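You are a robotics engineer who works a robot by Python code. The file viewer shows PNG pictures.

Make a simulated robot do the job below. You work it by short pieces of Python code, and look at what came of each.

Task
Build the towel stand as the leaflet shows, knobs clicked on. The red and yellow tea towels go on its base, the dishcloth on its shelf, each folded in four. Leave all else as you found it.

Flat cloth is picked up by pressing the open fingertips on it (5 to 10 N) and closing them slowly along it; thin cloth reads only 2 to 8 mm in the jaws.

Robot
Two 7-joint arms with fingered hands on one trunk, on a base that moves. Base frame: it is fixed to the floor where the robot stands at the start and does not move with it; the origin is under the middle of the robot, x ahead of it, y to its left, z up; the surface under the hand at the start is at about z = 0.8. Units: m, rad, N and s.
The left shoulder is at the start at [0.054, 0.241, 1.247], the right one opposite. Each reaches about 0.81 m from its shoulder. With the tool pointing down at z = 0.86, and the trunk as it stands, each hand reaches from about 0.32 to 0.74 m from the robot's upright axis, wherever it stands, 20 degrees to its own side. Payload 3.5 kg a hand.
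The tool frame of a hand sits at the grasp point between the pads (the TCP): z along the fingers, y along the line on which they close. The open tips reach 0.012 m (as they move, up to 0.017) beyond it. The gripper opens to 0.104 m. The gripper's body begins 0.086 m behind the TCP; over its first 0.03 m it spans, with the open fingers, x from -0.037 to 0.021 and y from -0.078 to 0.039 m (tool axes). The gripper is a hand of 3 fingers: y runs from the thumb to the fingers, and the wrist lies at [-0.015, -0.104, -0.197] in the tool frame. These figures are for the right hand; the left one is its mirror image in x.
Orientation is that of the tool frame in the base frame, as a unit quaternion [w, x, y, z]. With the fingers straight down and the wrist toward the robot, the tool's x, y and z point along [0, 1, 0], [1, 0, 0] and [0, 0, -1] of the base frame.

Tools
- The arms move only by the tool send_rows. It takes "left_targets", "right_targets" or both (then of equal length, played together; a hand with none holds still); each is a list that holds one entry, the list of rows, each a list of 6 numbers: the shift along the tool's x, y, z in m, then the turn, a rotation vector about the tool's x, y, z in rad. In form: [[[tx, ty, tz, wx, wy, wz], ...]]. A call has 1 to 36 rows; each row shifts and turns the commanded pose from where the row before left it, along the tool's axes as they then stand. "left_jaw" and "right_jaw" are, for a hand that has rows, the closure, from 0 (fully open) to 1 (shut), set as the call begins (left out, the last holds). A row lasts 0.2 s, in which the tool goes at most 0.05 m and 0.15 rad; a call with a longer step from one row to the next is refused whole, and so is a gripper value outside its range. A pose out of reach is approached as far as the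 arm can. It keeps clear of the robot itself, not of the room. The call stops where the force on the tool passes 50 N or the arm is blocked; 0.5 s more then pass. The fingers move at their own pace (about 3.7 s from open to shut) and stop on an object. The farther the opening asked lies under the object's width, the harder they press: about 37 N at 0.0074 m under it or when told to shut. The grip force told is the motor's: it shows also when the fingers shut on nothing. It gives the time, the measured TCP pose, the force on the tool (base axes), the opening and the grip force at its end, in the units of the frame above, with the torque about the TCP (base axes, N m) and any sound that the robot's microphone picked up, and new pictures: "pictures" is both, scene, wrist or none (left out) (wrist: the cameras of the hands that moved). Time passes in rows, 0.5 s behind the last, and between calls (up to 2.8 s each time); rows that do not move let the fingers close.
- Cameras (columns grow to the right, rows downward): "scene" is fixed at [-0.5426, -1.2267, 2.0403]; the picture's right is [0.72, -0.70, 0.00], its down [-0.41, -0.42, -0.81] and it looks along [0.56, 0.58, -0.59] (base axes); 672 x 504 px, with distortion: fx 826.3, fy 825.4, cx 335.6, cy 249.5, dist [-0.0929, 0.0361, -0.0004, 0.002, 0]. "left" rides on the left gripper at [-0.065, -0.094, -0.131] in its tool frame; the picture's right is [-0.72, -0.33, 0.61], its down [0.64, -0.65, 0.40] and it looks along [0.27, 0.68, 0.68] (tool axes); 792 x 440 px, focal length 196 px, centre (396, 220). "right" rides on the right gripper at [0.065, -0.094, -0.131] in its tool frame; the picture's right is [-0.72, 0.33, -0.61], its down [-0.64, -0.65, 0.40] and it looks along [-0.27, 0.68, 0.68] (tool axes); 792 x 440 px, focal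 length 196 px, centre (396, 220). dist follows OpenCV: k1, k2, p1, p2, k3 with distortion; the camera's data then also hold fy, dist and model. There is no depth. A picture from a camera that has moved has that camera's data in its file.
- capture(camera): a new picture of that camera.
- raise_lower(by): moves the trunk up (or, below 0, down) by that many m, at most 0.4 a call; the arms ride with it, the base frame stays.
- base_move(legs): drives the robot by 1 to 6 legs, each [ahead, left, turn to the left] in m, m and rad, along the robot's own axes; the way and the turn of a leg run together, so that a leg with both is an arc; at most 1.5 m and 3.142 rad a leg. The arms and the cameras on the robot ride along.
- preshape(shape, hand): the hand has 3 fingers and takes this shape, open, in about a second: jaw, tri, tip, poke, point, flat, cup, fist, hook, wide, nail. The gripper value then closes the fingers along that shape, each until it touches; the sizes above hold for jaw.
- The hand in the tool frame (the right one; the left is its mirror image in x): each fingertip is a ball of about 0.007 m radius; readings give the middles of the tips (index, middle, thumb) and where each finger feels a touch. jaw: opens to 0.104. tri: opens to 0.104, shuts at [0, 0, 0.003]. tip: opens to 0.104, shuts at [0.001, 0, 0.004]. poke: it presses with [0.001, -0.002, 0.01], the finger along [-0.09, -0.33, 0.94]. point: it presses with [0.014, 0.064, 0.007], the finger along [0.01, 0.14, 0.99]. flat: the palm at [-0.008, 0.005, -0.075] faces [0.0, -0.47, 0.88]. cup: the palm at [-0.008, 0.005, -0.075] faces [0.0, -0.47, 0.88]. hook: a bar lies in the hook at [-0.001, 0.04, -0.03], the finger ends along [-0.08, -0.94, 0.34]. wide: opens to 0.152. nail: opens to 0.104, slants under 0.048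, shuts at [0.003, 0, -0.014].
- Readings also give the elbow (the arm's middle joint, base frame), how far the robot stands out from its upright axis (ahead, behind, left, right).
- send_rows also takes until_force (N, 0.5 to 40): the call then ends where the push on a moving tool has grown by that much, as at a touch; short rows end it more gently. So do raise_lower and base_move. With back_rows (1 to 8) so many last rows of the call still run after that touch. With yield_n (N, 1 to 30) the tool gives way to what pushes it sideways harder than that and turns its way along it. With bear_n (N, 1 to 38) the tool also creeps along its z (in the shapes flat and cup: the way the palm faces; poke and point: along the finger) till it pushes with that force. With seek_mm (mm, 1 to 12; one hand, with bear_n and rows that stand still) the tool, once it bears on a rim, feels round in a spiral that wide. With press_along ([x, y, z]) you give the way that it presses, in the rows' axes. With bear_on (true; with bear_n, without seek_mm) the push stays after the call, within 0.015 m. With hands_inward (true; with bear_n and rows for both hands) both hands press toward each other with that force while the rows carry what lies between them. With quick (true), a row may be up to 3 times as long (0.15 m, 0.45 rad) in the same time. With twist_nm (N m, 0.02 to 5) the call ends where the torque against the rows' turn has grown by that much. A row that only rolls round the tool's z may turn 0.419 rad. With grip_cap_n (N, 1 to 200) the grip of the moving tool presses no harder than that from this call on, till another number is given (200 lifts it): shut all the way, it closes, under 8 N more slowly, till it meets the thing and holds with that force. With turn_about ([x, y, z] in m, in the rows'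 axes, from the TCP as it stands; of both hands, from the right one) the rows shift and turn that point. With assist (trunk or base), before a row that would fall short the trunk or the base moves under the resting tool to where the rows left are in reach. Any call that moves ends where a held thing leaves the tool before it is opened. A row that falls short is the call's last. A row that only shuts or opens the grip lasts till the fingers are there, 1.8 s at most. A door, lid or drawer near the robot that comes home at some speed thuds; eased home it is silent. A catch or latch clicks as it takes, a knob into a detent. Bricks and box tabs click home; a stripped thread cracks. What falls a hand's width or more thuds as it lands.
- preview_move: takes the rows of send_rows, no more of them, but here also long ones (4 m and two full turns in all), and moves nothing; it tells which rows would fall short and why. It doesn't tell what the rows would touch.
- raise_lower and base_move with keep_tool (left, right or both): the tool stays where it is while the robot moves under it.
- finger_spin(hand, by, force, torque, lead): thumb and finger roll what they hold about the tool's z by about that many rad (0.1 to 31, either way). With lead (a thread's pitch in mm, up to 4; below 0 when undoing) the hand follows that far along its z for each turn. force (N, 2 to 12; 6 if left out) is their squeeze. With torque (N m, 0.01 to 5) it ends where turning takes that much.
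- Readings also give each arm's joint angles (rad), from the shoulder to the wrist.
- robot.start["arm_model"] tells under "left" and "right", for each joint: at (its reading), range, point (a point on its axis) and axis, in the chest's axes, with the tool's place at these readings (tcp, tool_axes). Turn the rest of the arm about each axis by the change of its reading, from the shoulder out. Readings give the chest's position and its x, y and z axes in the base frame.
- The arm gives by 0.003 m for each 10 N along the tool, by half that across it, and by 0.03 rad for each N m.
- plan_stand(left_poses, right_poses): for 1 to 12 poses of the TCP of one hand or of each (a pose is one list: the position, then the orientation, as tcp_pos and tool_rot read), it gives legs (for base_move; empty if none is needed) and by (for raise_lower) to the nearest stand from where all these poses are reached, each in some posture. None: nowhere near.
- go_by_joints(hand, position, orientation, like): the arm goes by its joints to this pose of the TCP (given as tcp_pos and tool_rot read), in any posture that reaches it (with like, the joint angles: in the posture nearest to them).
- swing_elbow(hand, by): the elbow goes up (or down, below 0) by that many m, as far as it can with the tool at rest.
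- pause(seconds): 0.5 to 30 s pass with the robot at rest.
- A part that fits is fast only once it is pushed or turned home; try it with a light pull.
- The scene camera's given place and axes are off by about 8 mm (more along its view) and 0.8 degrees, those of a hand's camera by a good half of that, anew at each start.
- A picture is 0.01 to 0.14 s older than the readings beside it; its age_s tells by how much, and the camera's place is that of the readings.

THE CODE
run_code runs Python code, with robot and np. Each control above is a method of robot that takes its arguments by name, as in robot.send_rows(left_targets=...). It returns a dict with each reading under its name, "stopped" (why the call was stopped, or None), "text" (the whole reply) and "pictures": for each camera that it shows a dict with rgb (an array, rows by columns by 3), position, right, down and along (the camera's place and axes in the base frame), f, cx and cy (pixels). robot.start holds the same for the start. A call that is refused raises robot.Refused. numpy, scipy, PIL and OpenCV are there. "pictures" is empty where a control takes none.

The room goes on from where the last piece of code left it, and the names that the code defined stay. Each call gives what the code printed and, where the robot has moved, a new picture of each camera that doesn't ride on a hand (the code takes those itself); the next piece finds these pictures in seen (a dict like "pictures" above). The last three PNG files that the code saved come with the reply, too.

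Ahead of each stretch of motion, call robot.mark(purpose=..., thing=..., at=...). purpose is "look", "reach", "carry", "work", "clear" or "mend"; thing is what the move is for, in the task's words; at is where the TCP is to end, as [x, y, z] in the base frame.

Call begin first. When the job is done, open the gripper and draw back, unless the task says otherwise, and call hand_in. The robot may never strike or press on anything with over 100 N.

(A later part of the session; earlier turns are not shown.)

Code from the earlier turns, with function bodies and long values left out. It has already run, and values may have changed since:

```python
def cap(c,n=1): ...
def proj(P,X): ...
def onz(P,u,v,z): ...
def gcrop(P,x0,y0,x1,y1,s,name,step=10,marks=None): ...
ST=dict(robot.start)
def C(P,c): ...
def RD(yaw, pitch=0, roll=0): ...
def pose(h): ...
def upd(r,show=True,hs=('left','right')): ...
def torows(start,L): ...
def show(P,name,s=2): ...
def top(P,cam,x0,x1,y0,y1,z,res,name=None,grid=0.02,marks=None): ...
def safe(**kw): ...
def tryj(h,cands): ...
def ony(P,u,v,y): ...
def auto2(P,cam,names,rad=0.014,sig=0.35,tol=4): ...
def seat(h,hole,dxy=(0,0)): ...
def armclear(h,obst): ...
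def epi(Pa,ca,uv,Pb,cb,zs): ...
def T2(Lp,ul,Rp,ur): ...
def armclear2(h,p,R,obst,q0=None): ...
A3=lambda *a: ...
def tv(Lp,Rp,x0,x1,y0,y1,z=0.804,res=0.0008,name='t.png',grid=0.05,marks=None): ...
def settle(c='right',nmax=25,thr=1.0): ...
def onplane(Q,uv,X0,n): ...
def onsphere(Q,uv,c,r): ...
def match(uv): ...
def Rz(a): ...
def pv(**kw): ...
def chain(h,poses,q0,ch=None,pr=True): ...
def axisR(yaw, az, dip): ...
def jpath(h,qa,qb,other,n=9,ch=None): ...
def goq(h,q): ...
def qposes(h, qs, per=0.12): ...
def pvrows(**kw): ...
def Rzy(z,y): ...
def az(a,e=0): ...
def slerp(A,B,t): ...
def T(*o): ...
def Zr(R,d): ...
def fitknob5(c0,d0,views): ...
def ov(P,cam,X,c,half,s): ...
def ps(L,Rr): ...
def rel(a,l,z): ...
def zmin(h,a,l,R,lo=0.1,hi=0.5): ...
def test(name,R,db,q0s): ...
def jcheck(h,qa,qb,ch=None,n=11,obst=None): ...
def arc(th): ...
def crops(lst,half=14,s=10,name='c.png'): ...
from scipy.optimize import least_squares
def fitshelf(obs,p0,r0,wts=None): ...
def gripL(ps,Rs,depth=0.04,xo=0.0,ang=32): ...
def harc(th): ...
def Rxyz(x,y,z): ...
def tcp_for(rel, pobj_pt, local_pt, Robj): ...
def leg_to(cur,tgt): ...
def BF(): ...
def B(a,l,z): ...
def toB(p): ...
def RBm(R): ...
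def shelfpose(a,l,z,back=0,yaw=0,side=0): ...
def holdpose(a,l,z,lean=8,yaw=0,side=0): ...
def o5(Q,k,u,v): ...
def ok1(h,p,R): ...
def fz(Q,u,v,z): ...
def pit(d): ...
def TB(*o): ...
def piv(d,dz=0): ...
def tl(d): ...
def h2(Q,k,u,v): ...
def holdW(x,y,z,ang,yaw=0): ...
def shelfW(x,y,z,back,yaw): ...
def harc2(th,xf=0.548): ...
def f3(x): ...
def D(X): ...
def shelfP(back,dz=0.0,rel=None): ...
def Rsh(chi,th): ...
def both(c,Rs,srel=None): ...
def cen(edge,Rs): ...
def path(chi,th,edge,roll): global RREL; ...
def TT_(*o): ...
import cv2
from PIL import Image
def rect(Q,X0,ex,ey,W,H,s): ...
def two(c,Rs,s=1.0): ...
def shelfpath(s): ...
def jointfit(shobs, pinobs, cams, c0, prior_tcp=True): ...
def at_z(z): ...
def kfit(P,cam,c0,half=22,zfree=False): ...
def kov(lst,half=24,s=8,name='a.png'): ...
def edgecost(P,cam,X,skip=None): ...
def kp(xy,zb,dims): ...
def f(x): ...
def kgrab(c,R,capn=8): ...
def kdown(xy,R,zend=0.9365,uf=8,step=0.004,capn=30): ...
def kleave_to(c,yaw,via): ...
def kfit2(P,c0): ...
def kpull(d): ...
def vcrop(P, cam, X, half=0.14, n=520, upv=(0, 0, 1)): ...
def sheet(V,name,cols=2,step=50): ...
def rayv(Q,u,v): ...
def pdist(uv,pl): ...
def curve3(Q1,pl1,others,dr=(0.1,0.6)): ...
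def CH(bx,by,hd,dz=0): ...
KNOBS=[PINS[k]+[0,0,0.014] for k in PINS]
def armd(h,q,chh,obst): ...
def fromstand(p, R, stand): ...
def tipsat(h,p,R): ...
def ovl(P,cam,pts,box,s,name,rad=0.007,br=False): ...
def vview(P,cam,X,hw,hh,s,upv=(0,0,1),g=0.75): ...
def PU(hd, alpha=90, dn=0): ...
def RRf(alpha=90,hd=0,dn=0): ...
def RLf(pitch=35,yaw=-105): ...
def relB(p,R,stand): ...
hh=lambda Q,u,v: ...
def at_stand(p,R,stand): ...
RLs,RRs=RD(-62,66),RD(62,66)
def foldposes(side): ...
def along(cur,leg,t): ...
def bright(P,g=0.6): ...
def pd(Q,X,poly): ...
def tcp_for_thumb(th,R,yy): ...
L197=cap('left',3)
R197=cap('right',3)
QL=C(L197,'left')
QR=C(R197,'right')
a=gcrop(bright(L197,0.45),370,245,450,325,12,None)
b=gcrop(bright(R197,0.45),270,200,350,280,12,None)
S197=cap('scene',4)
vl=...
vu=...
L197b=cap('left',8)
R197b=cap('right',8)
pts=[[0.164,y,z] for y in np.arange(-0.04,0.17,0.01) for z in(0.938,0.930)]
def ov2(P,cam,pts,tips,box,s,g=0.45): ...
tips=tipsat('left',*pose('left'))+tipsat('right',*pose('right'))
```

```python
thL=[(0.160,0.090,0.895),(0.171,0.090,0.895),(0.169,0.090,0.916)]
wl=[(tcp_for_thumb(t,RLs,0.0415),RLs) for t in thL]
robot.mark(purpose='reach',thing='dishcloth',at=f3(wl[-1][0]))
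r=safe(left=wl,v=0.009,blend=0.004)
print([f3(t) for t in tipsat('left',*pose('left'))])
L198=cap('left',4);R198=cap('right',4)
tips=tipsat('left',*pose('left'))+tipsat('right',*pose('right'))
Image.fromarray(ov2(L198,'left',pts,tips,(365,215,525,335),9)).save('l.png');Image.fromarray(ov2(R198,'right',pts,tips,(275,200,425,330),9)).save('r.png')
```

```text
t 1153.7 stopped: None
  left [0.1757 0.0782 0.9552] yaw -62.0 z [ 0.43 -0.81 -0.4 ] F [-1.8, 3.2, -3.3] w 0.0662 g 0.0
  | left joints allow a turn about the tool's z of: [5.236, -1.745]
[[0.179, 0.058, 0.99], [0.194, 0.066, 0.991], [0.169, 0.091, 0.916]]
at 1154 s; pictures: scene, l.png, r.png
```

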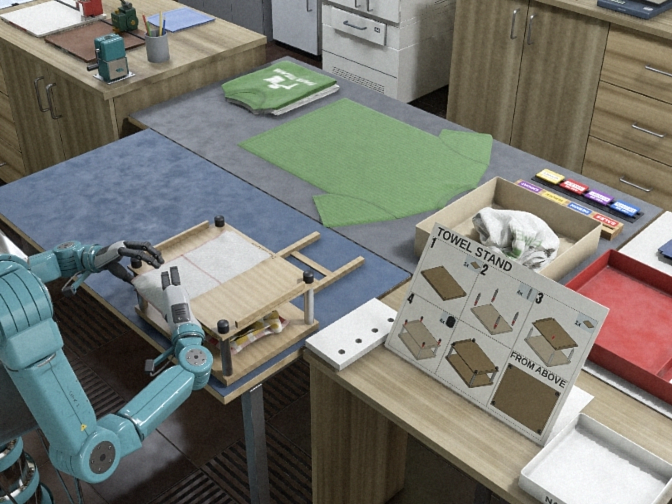

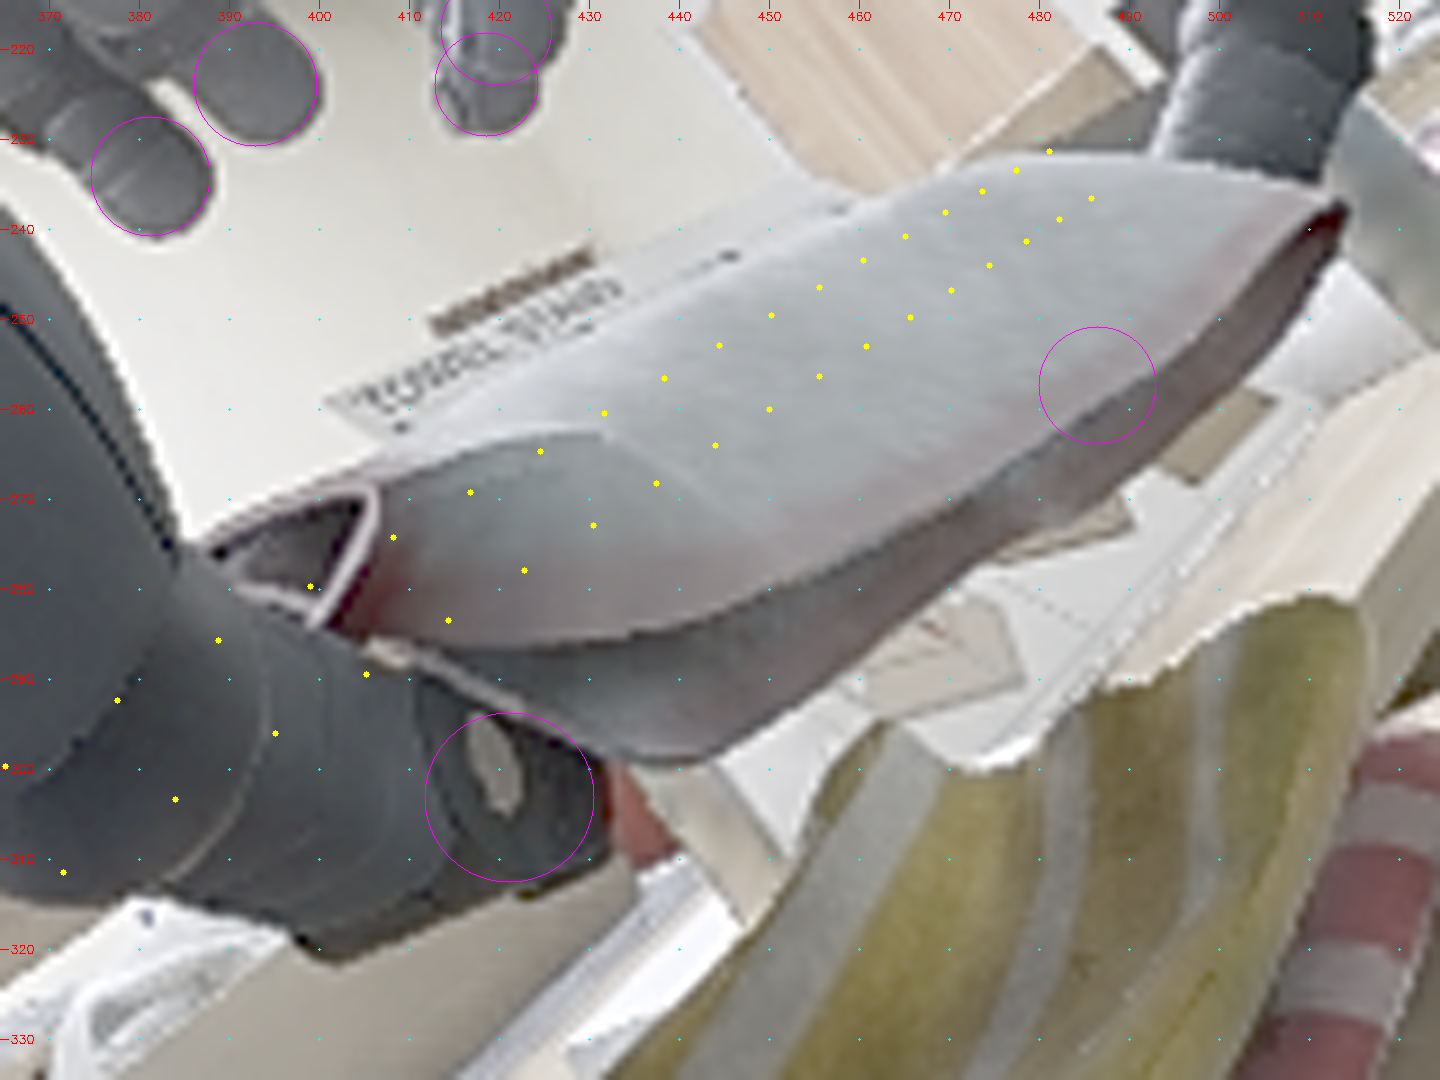

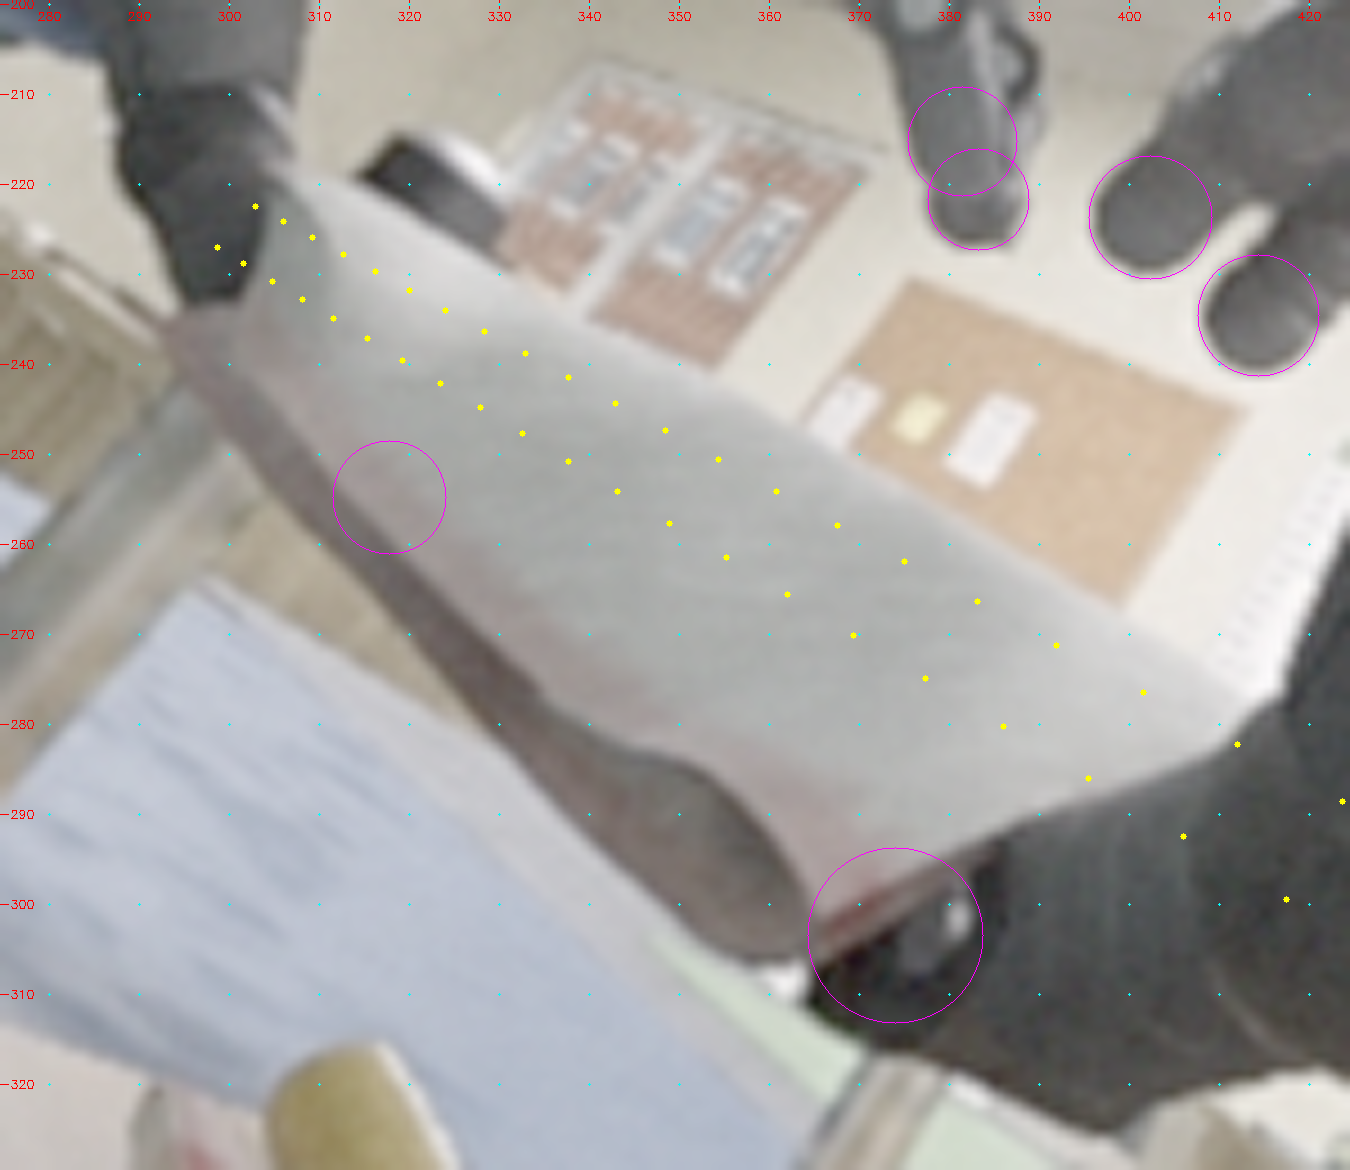

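```python
def thumb_rows(h,R,path,N,nsw,yy0,lead=1.0,rate=0.0028):
    path=np.array(path,float);s=np.r_[0,np.cumsum(np.linalg.norm(np.diff(path,axis=0),axis=1))];s/=s[-1];L=[]
    for i in range(1,N+1):
        t=min(1,i/nsw);th=np.array([np.interp(t,s,path[:,k]) for k in range(3)])
        L.append((tcp_for_thumb(th,R,max(0.0078,yy0-rate*(i+lead))),R))
    return L
LL=thumb_rows('left',RLs,[(0.169,0.091,0.916),(0.158,0.089,0.919),(0.150,0.088,0.927),(0.147,0.088,0.940)],12,9,0.0415,0.5)
LR=thumb_rows('right',RRs,[(0.165,-0.012,0.912),(0.158,-0.012,0.918),(0.150,-0.012,0.927),(0.148,-0.012,0.940)],12,9,0.0415,0.5)
print([f3(p) for p,_ in LL])
rl=torows(pose('left'),LL)+[[0.]*6]*3;rr=torows(pose('right'),LR)+[[0.]*6]*3
robot.mark(purpose='reach',thing='dishcloth',at=f3(LL[-1][0]))
r=upd(robot.send_rows(left_targets=[rl],right_targets=[rr],left_jaw=1.0,right_jaw=1.0,grip_cap_n=28))
L199=cap('left',4);R199=cap('right',4);S199=cap('scene',4)
tips=tipsat('left',*pose('left'))+tipsat('right',*pose('right'));print([f3(t) for t in tips])
Image.fromarray(ov2(L199,'left',[],tips,(350,190,530,330),8,0.55)).save('l.png');Image.fromarray(ov2(R199,'right',[],tips,(262,190,442,330),8,0.55)).save('r.png');gcrop(S199,90,210,270,345,7,'s.png')
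```

```text
[[0.171, 0.079, 0.952], [0.167, 0.08, 0.951], [0.162, 0.08, 0.95], [0.159, 0.081, 0.95], [0.156, 0.081, 0.95], [0.153, 0.082, 0.951], [0.151, 0.083, 0.952], [0.15, 0.084, 0.953], [0.149, 0.085, 0.955], [0.148, 0.086, 0.952], [0.147, 0.087, 0.95], [0.147, 0.088, 0.948]]
t 1157.1 stopped: None
  left [0.1465 0.0871 0.9486] yaw -62.2 z [ 0.42 -0.81 -0.41] F [-2.1, 2.1, -2.4] w 0.0 g 27.7
  right [ 0.1474 -0.0112  0.9485] yaw 61.7 z [ 0.42  0.81 -0.41] F [1.3, 3.3, 2.1] w 0.0 g 27.8
  | left_mean force: [-2.36, 2.37, -2.52] | right_mean force: [1.34, 2.95, 2.41] | left joints allow a turn about the tool's z of: [5.061, -1.745] | right joints allow a turn about the tool's z of: [1.745, -5.061]
[[0.143, 0.08, 0.95], [0.158, 0.086, 0.949], [0.146, 0.088, 0.937], [0.143, -0.004, 0.949], [0.159, -0.013, 0.948], [0.148, -0.012, 0.94]]
at 1157 s; pictures: scene, l.png, r.png, s.png
```

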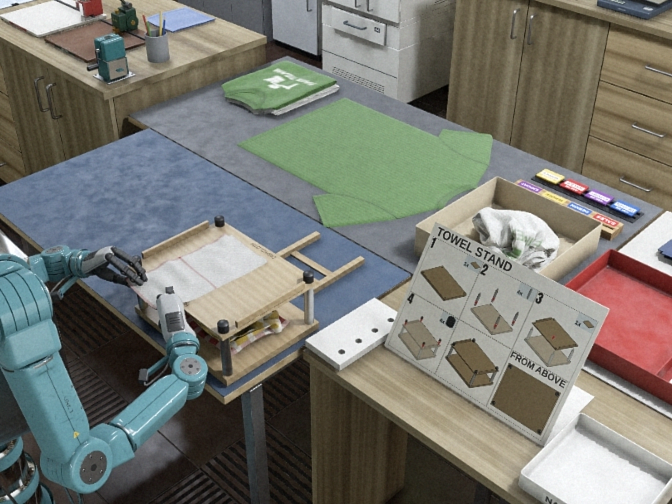

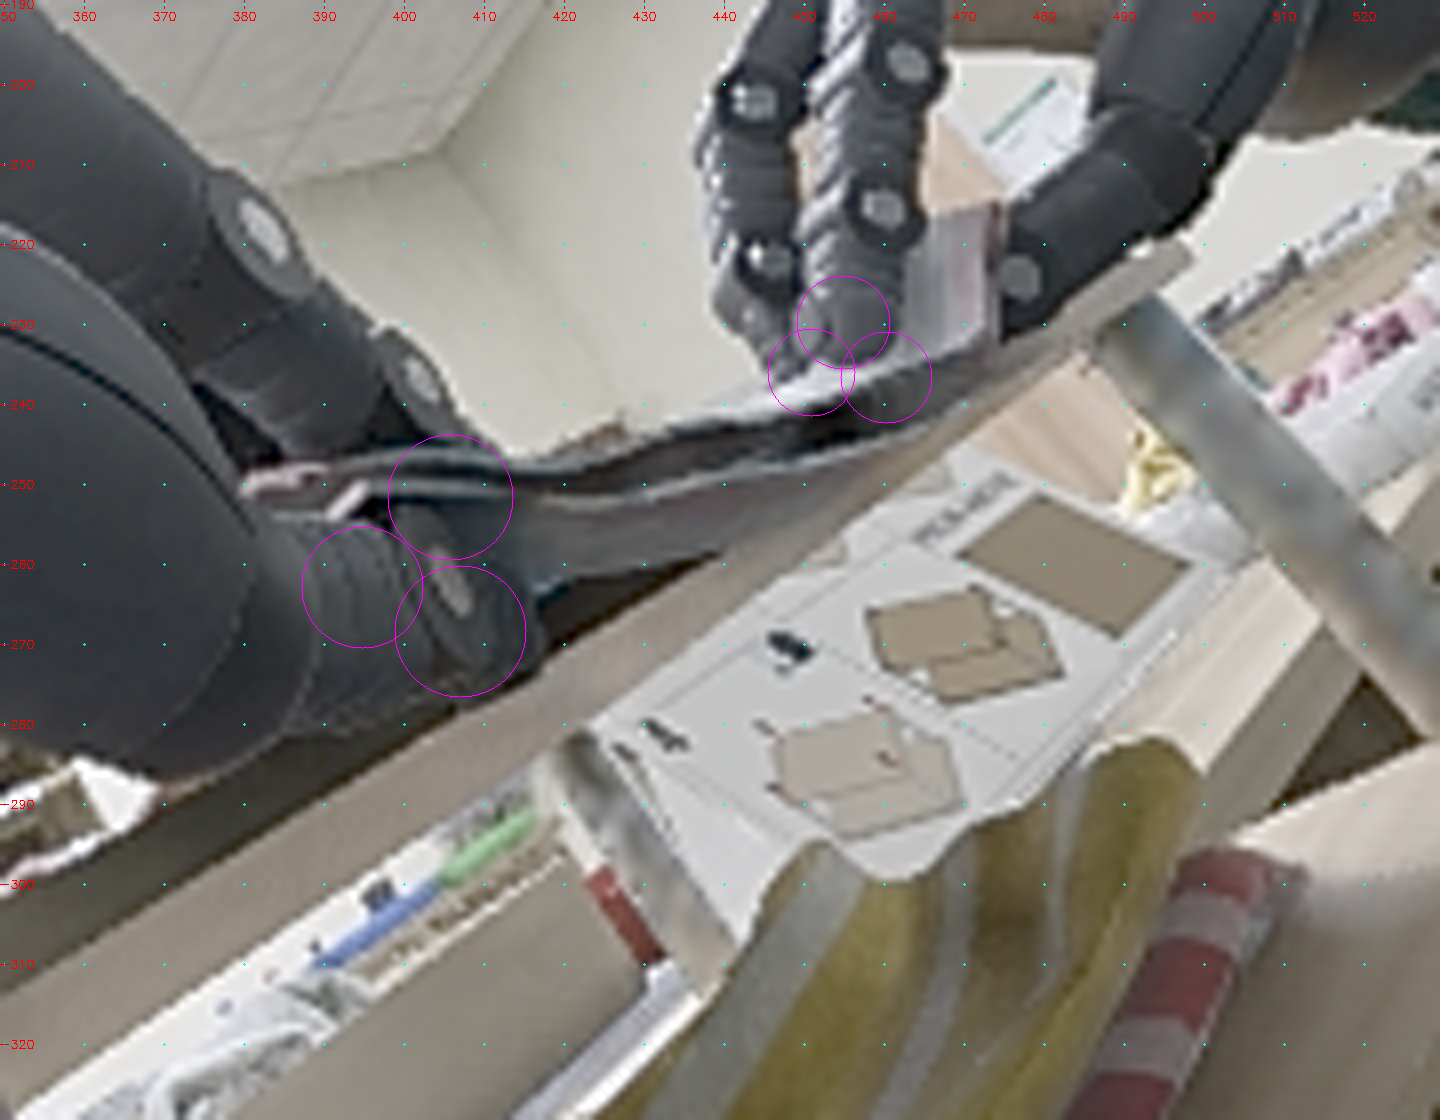

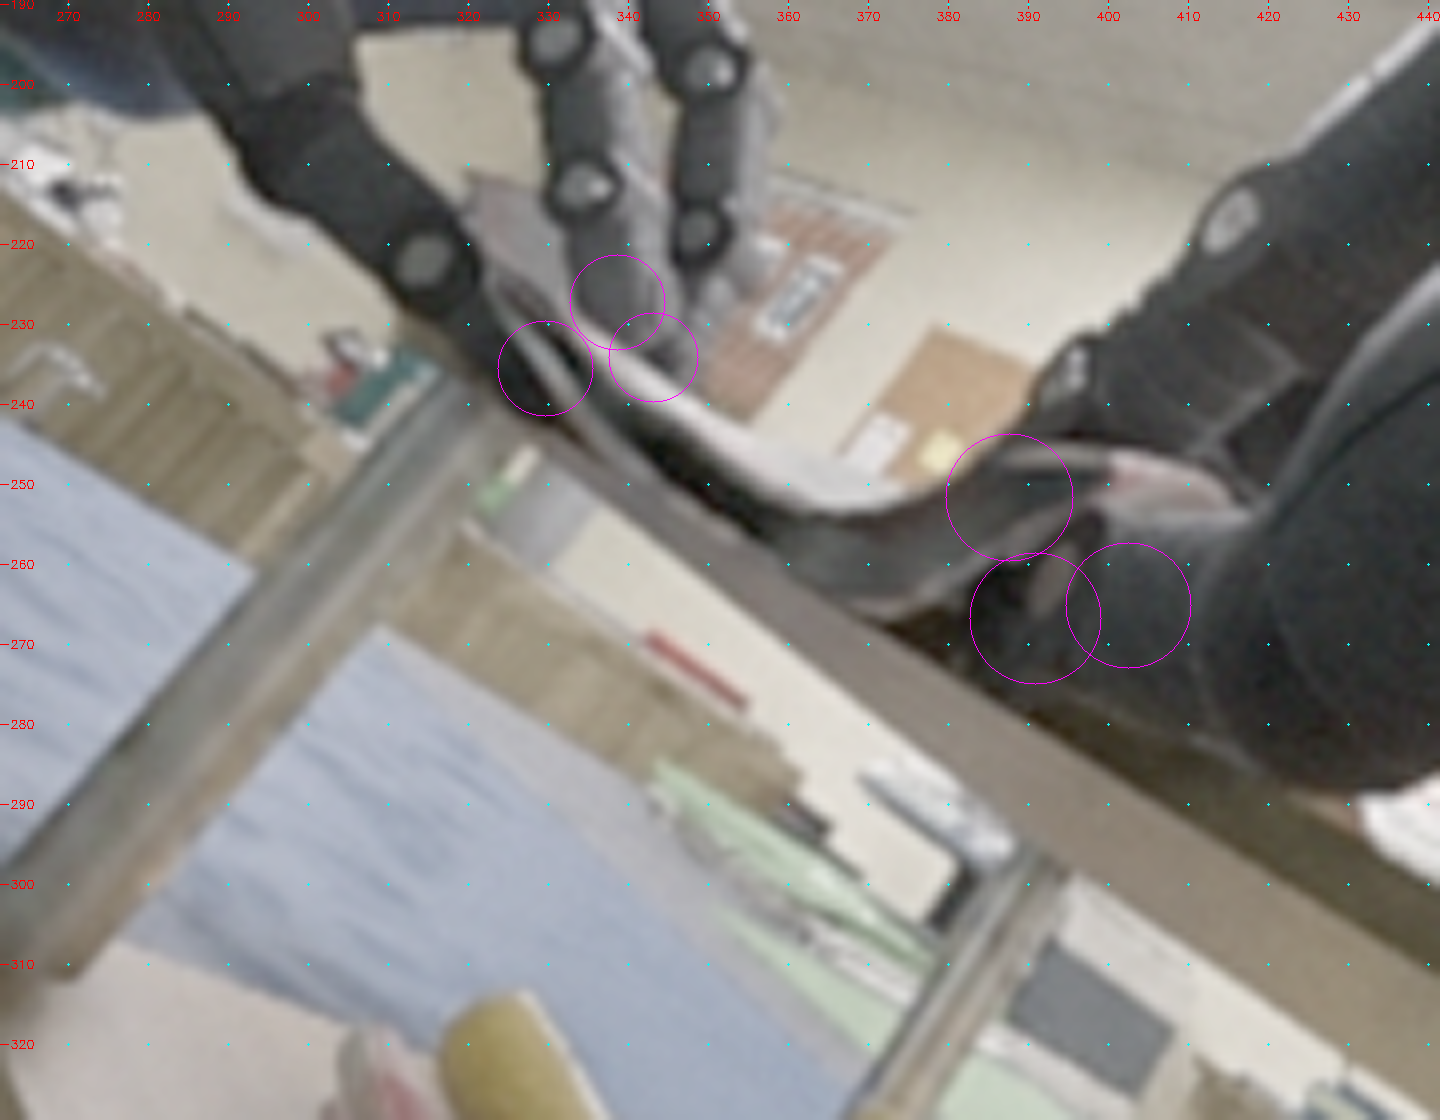

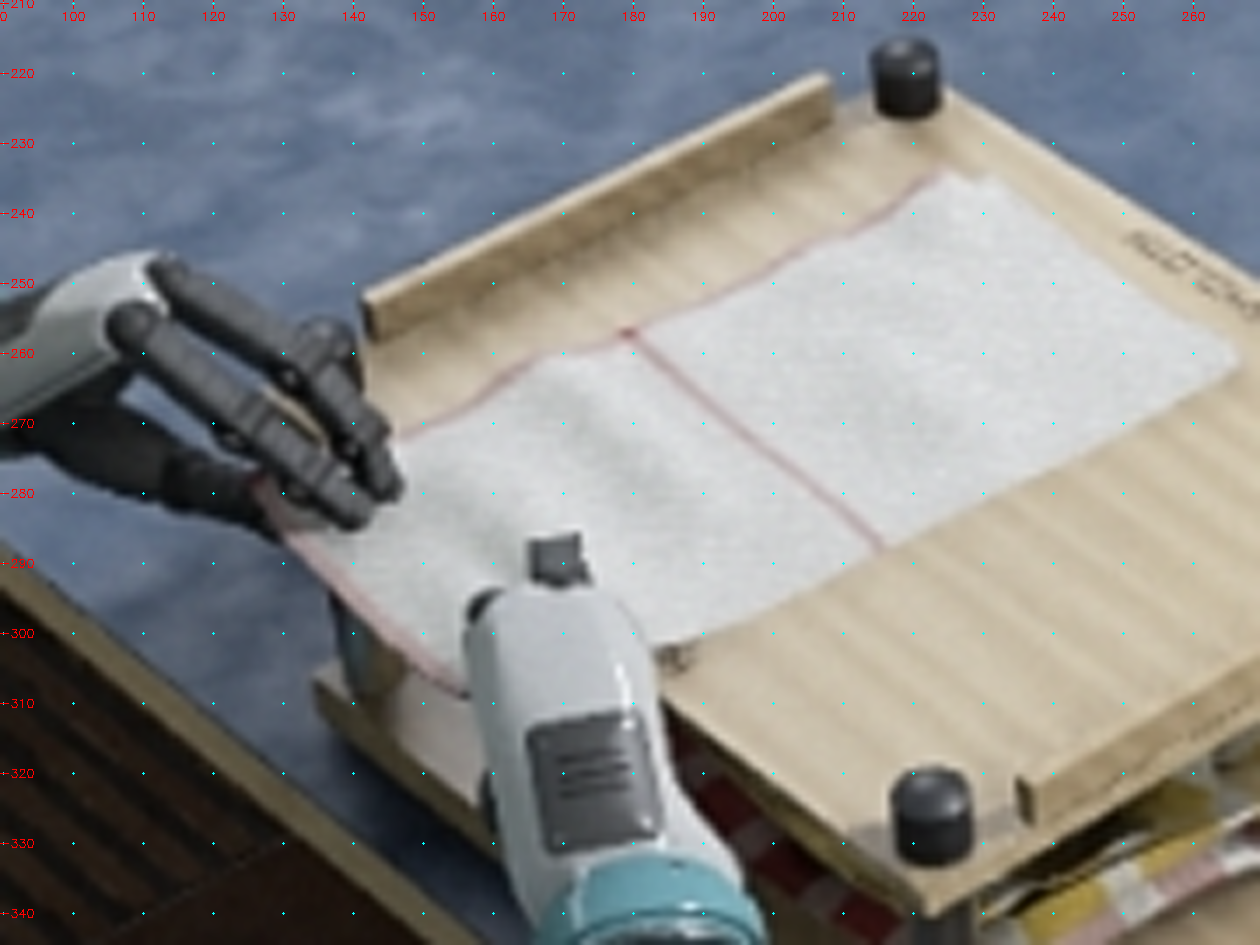

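```python
top(S199,'scene',0.08,0.46,-0.19,0.19,0.942,0.0004,'s.png',0.02,marks=[[0.1465,0.087],[0.1474,-0.011]])
QL=C(L199,'left');QR=C(R199,'right');QS=C(S199,'scene')
print('upper left corner',T((QL,380,250.5),(QR,320,211),(QS,125.5,278)))
print('lower left corner',T((QL,394,250),(QR,322,224)))
print('right corner',T((QL,474,215),(QR,402,249)),T((QL,474,232),(QR,402,249)),T((QL,474,215),(QR,415,252)))
for nm,(u,v) in dict(stripeL=(179,257),stripeR=(215.5,287.5),farL=(225,234.5),farL2=(231,234.5),farR=(266.5,262)).items(): print(nm,f3(onz(QS,u,v,0.942)))
```

```text
upper left corner (array([0.129, 0.112, 0.954]), [[2.2, 0.6], [0.1, 0.5], [-0.4, -0.8]])
lower left corner (array([0.133, 0.099, 0.948]), [[2.7, 5.8], [1.9, -3.8]])
right corner (array([ 0.126, -0.03 ,  0.95 ]), [[0.1, 0.1], [0.1, -0.2]]) (array([ 0.135, -0.024,  0.943]), [[-3.4, -7.0], [-5.6, 10.8]]) (array([ 0.13 , -0.038,  0.952]), [[-0.2, -0.5], [-0.4, 0.9]])
stripeL [0.268, 0.108, 0.942]
stripeR [0.259, -0.04, 0.942]
farL [0.4, 0.108, 0.942]
farL2 [0.41, 0.098, 0.942]
farR [0.399, -0.044, 0.942]
at 1157 s; pictures: s.png
```

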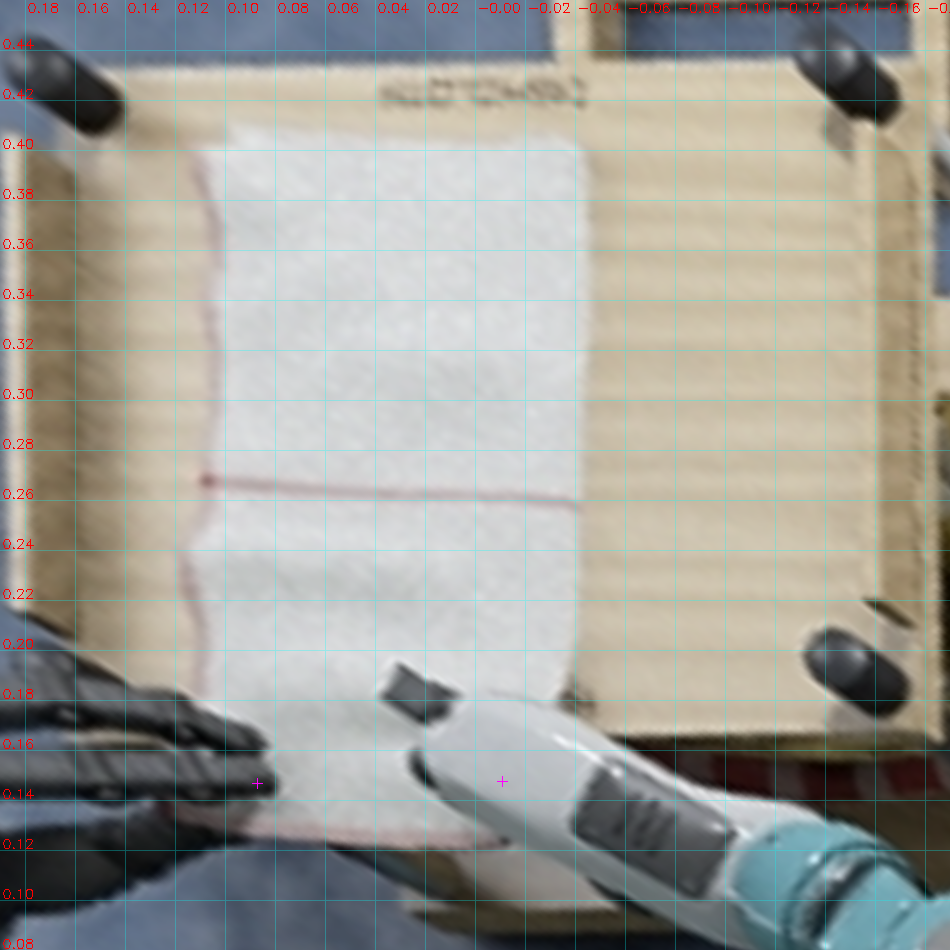

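```python
def fp(side,roll=50,pitch=-8):
    s=1 if side=='left' else -1
    y=0.0865 if side=='left' else -0.0105
    R0=pose(side)[1];R1=RD(0,pitch,-roll*s)
    P=[((0.130,y,0.963),0.08),((0.163,y,0.997),0.38),((0.205,y,1.035),0.68),((0.25,y,1.06),0.92),((0.30,y,1.045),1),((0.342,y,1.005),1),((0.365,y,0.968),1)]
    return [(np.array(p),slerp(R0,R1,t)) for p,t in P]
FL_,FR_=fp('left'),fp('right')
for h,W in(('left',FL_),('right',FR_)):
    qs=chain(h,W,ST[h+'_joint angles']);print([round(float(armd(h,q,None,KNOBS)),3) for q in qs])
print(pv(left=FL_,right=FR_,v=0.03,w=0.12,blend=0.015))
R1=RD(0,-8,-50);print(f3(R1@np.array([0.883,0,0.429])/0.98),f3(R1@[-0.503,0,0.864]))
```

```text
[0.13  0.086 0.963] [-0.07  0.32 -0.23  1.88  2.02 -0.72 -1.56] 0.0 0.0 elbow [-0.24  0.37  0.97] forearm down 2
[0.163 0.086 0.997] [-0.01  0.13 -0.1   2.08  1.21 -0.83 -0.48] 0.0 0.0 elbow [-0.22  0.31  0.95] forearm down -17
[0.205 0.086 1.035] [ 0.25 -0.02 -0.05  2.11  0.74 -1.26  0.23] 0.0 0.0 elbow [-0.14  0.27  0.96] forearm down -34
[0.25  0.086 1.06 ] [ 0.55 -0.06 -0.04  1.92  0.6  -1.55  0.59] 0.0 0.0 elbow [-0.06  0.26  1.  ] forearm down -40
[0.3   0.086 1.045] [ 0.69 -0.07 -0.02  1.64  0.58 -1.51  0.61] 0.0 0.0 elbow [-0.02  0.26  1.02] forearm down -32
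[0.342 0.086 1.005] [ 0.76 -0.07 -0.01  1.35  0.61 -1.34  0.48] 0.0 0.0 elbow [-0.01  0.26  1.04] forearm down -20
[0.365 0.086 0.968] [ 0.81 -0.07  0.    1.13  0.64 -1.2   0.36] 0.0 0.0 elbow [0.   0.26 1.05] forearm down -10
[0.024, 0.021, 0.052, 0.09, 0.107, 0.064, 0.035]
[ 0.13  -0.01   0.963] [-0.06  0.33 -0.26  1.88  2.04 -0.7  -1.56] 0.0 0.0 elbow [-0.24 -0.29  0.97] forearm down 2
[ 0.163 -0.01   0.997] [ 0.    0.14 -0.12  2.07  1.21 -0.82 -0.47] 0.0 0.0 elbow [-0.22 -0.24  0.95] forearm down -17
[ 0.205 -0.01   1.035] [ 0.26 -0.01 -0.07  2.09  0.75 -1.24  0.24] 0.0 0.0 elbow [-0.14 -0.2   0.96] forearm down -34
[ 0.25 -0.01  1.06] [ 0.55 -0.06 -0.06  1.91  0.61 -1.54  0.6 ] 0.0 0.0 elbow [-0.06 -0.18  1.  ] forearm down -40
[ 0.3   -0.01   1.045] [ 0.7  -0.07 -0.04  1.62  0.59 -1.5   0.61] 0.0 0.0 elbow [-0.02 -0.18  1.03] forearm down -32
[ 0.342 -0.01   1.005] [ 0.77 -0.06 -0.03  1.33  0.62 -1.33  0.48] 0.0 0.0 elbow [-0.01 -0.18  1.04] forearm down -20
[ 0.365 -0.01   0.968] [ 0.82 -0.07 -0.02  1.11  0.65 -1.19  0.36] 0.0 0.0 elbow [ 0.   -0.18  1.05] forearm down -9
[0.064, 0.066, 0.093, 0.128, 0.118, 0.093, 0.072]
OK
[-0.135, 0.244, -0.962] [-0.024, -0.985, -0.168]
at 1157 s; pictures: scene
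```

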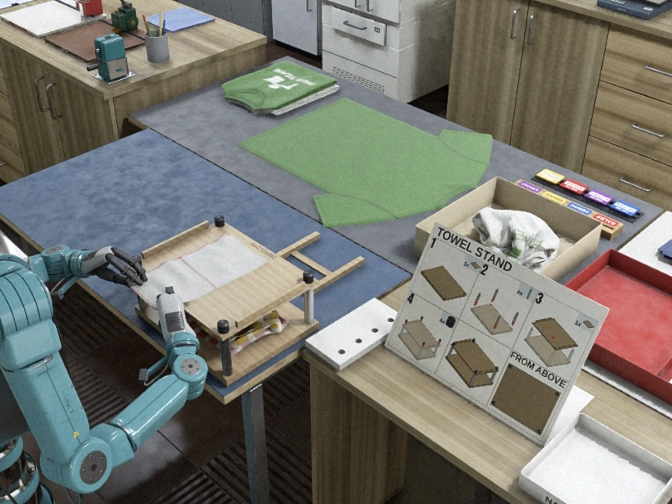

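```python
FL_,FR_=fp('left',55),fp('right',55)
robot.mark(purpose='work',thing='dishcloth',at=[0.365,0.0865,0.968])
r=safe(left=FL_[:5],right=FR_[:5],v=0.022,w=0.11,blend=0.012)
print(ST['left_joint angles'],ST['right_joint angles'])
L200=cap('left',3);R200=cap('right',3);S200=cap('scene',4)
show(L200,'l.png',2);show(R200,'r.png',2);gcrop(S200,110,170,310,345,6,'s.png')
```

```text
t 1161.1 stopped: None
  left [0.3001 0.088  1.0455] yaw 0.5 z [-0.07 -0.82 -0.57] F [-1.7, 2.0, -3.9] w 0.0 g 27.7
  right [ 0.3001 -0.0111  1.0459] yaw -0.0 z [-0.07  0.82 -0.57] F [1.7, 2.8, -0.5] w 0.0 g 28.2
  | left joints allow a turn about the tool's z of: [1.571, -1.92] | right joints allow a turn about the tool's z of: [1.92, -1.571]
[0.703, 0.236, -0.309, 1.644, 0.873, -1.234, 0.86] [0.726, 0.243, -0.342, 1.621, 0.895, -1.216, 0.852]
at 1161 s; pictures: scene, l.png, r.png, s.png
```

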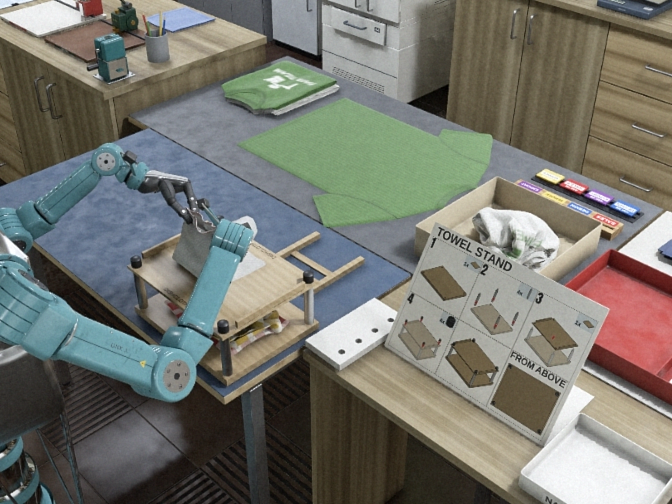

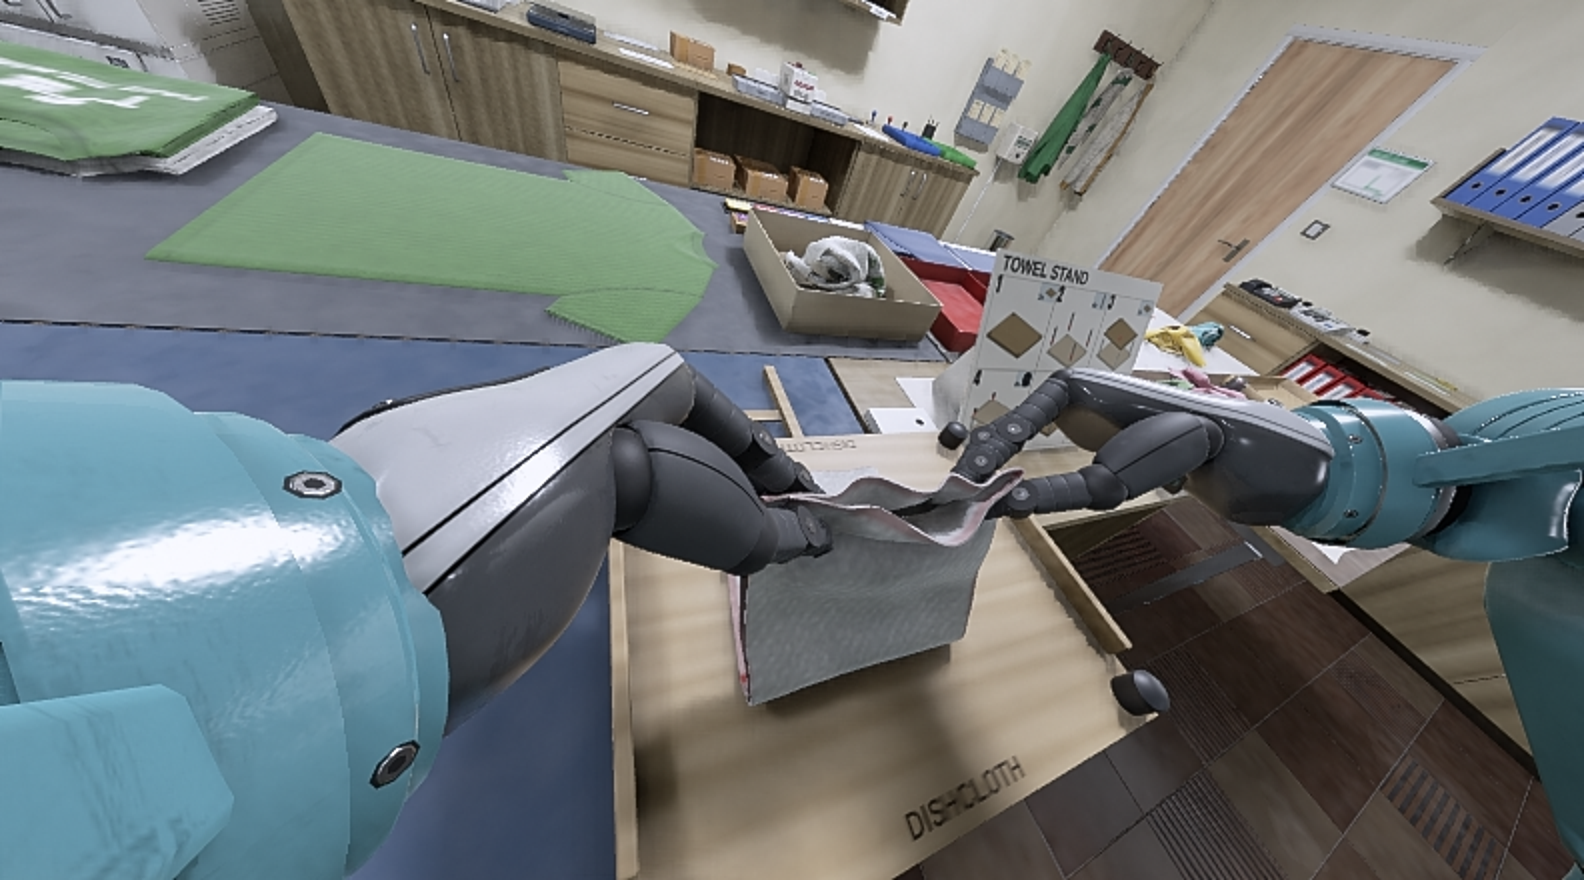

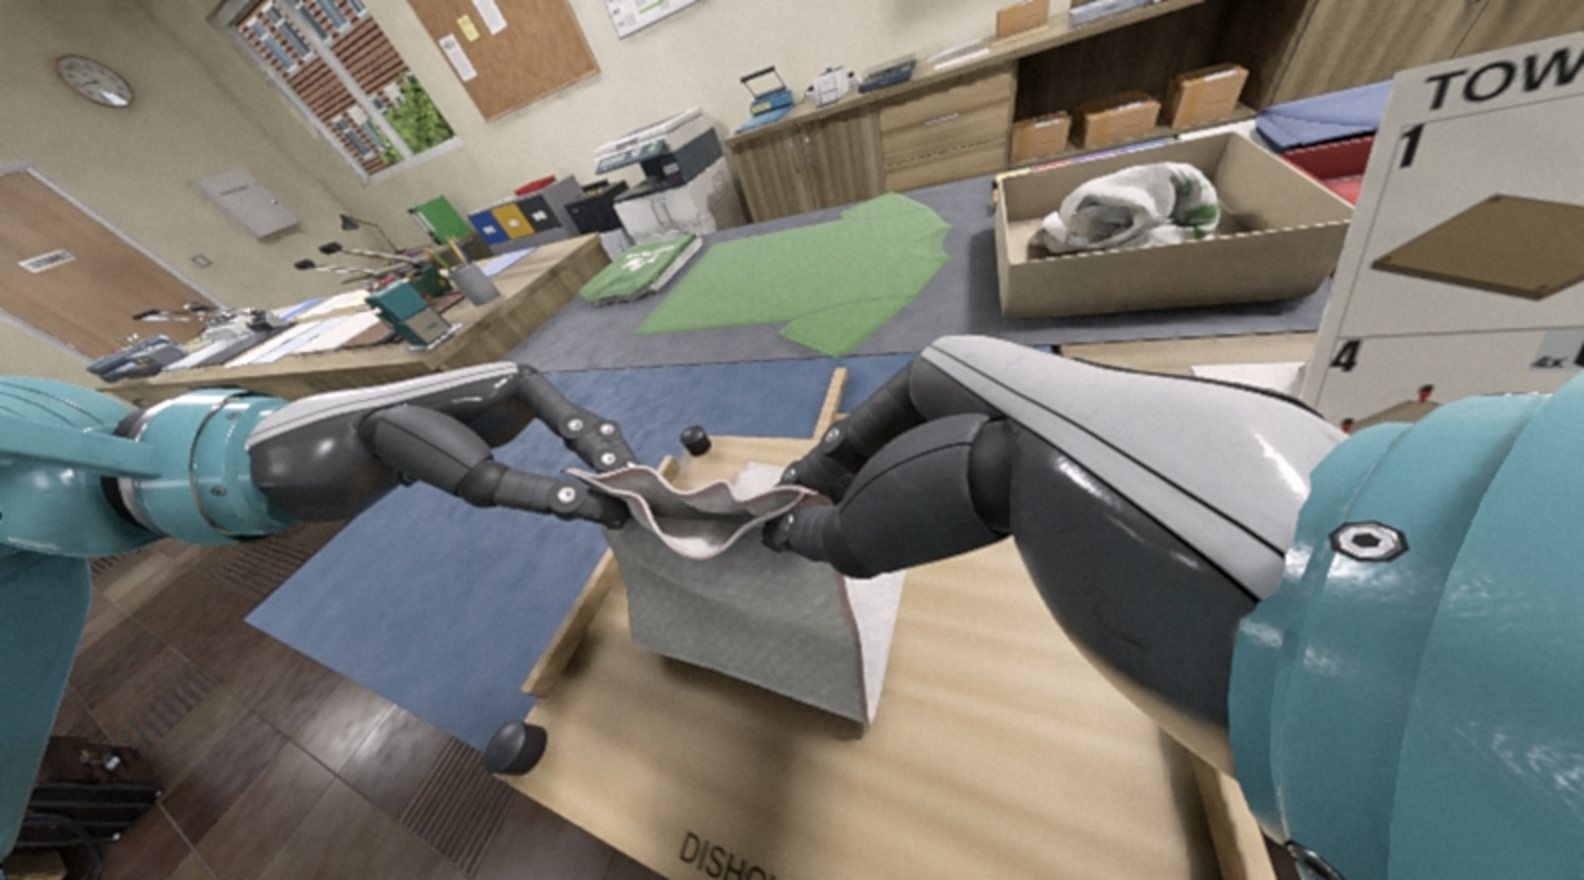

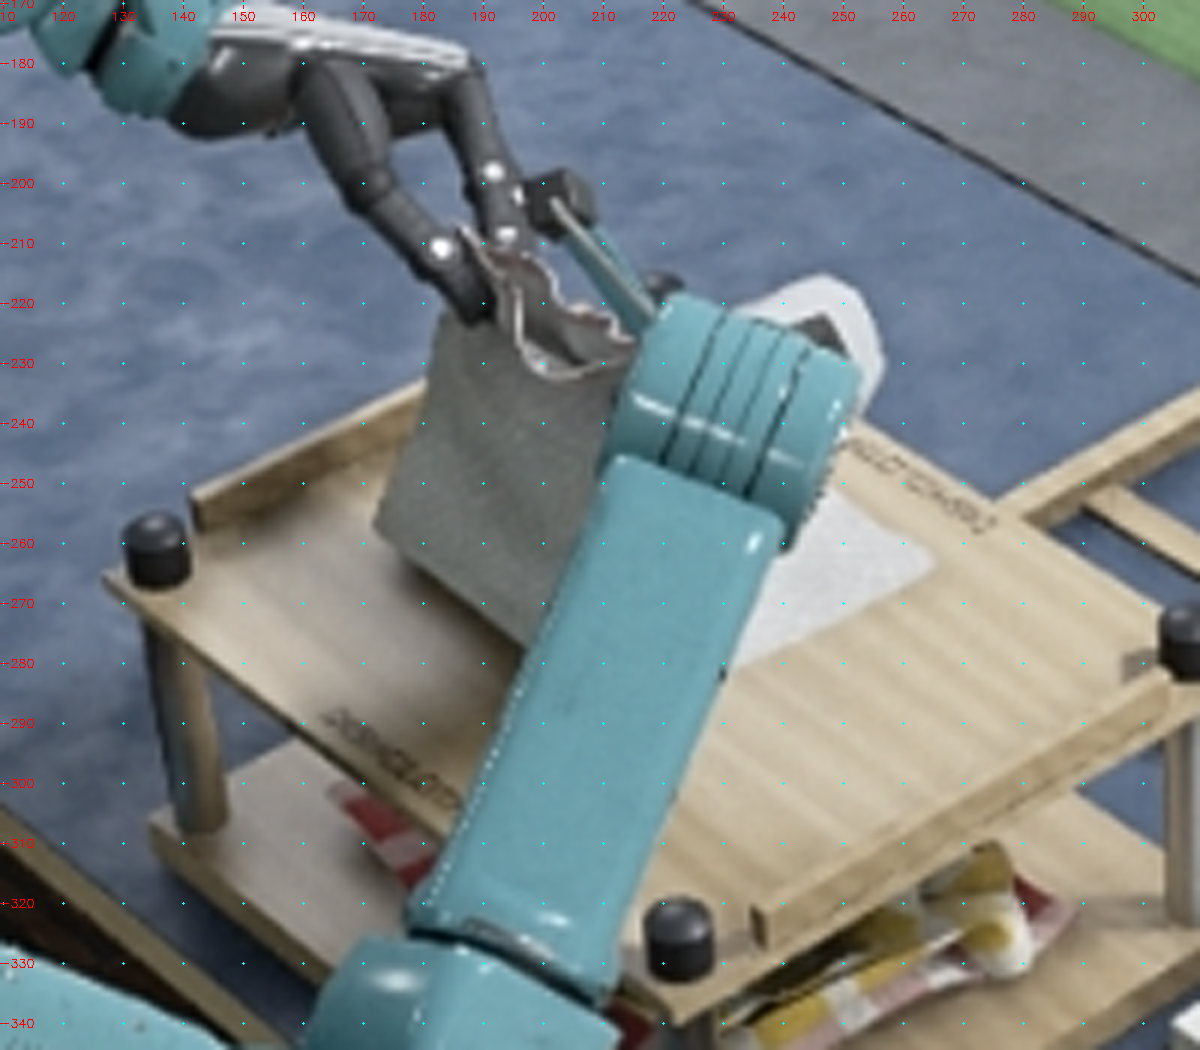

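```python
QL=C(L200,'left');QR=C(R200,'right');QS=C(S200,'scene')
print('fold left',T((QL,375,351.5),(QR,316,322),(QS,171.5,256.5)))
print('fold right',T((QL,482,318),(QR,434,361.5)))
print('far right',f3(onz(QS,265.5,263,0.942)),f3(onz(QL,438,234,0.942)))
print('far left',f3(onz(QR,376,231.5,0.945)))
print('held corner L',T((QR,284,235),(QS,185.5,207)),'R',T((QL,510,235),(QR,408,245)))
a=top(L200,'left',0.2,0.46,-0.1,0.16,0.942,0.0004,None);b=top(R200,'right',0.2,0.46,-0.1,0.16,0.942,0.0004,None);c=top(S200,'scene',0.2,0.46,-0.1,0.16,0.942,0.0004,None)
Image.fromarray(np.hstack([a,b,c])).save('s.png')
```

```text
fold left (array([0.246, 0.104, 0.957]), [[-0.2, 1.2], [0.6, -0.1], [0.1, -0.3]])
fold right (array([ 0.247, -0.041,  0.955]), [[0.2, 0.3], [0.1, -0.5]])
far right [0.395, -0.046, 0.942] [0.394, -0.052, 0.942]
far left [0.4, 0.088, 0.945]
held corner L (array([0.297, 0.102, 1.067]), [[0.2, 0.2], [-0.0, -0.1]]) R (array([ 0.298, -0.029,  1.068]), [[-0.0, -0.3], [-0.0, 0.4]])
at 1161 s; pictures: s.png
```

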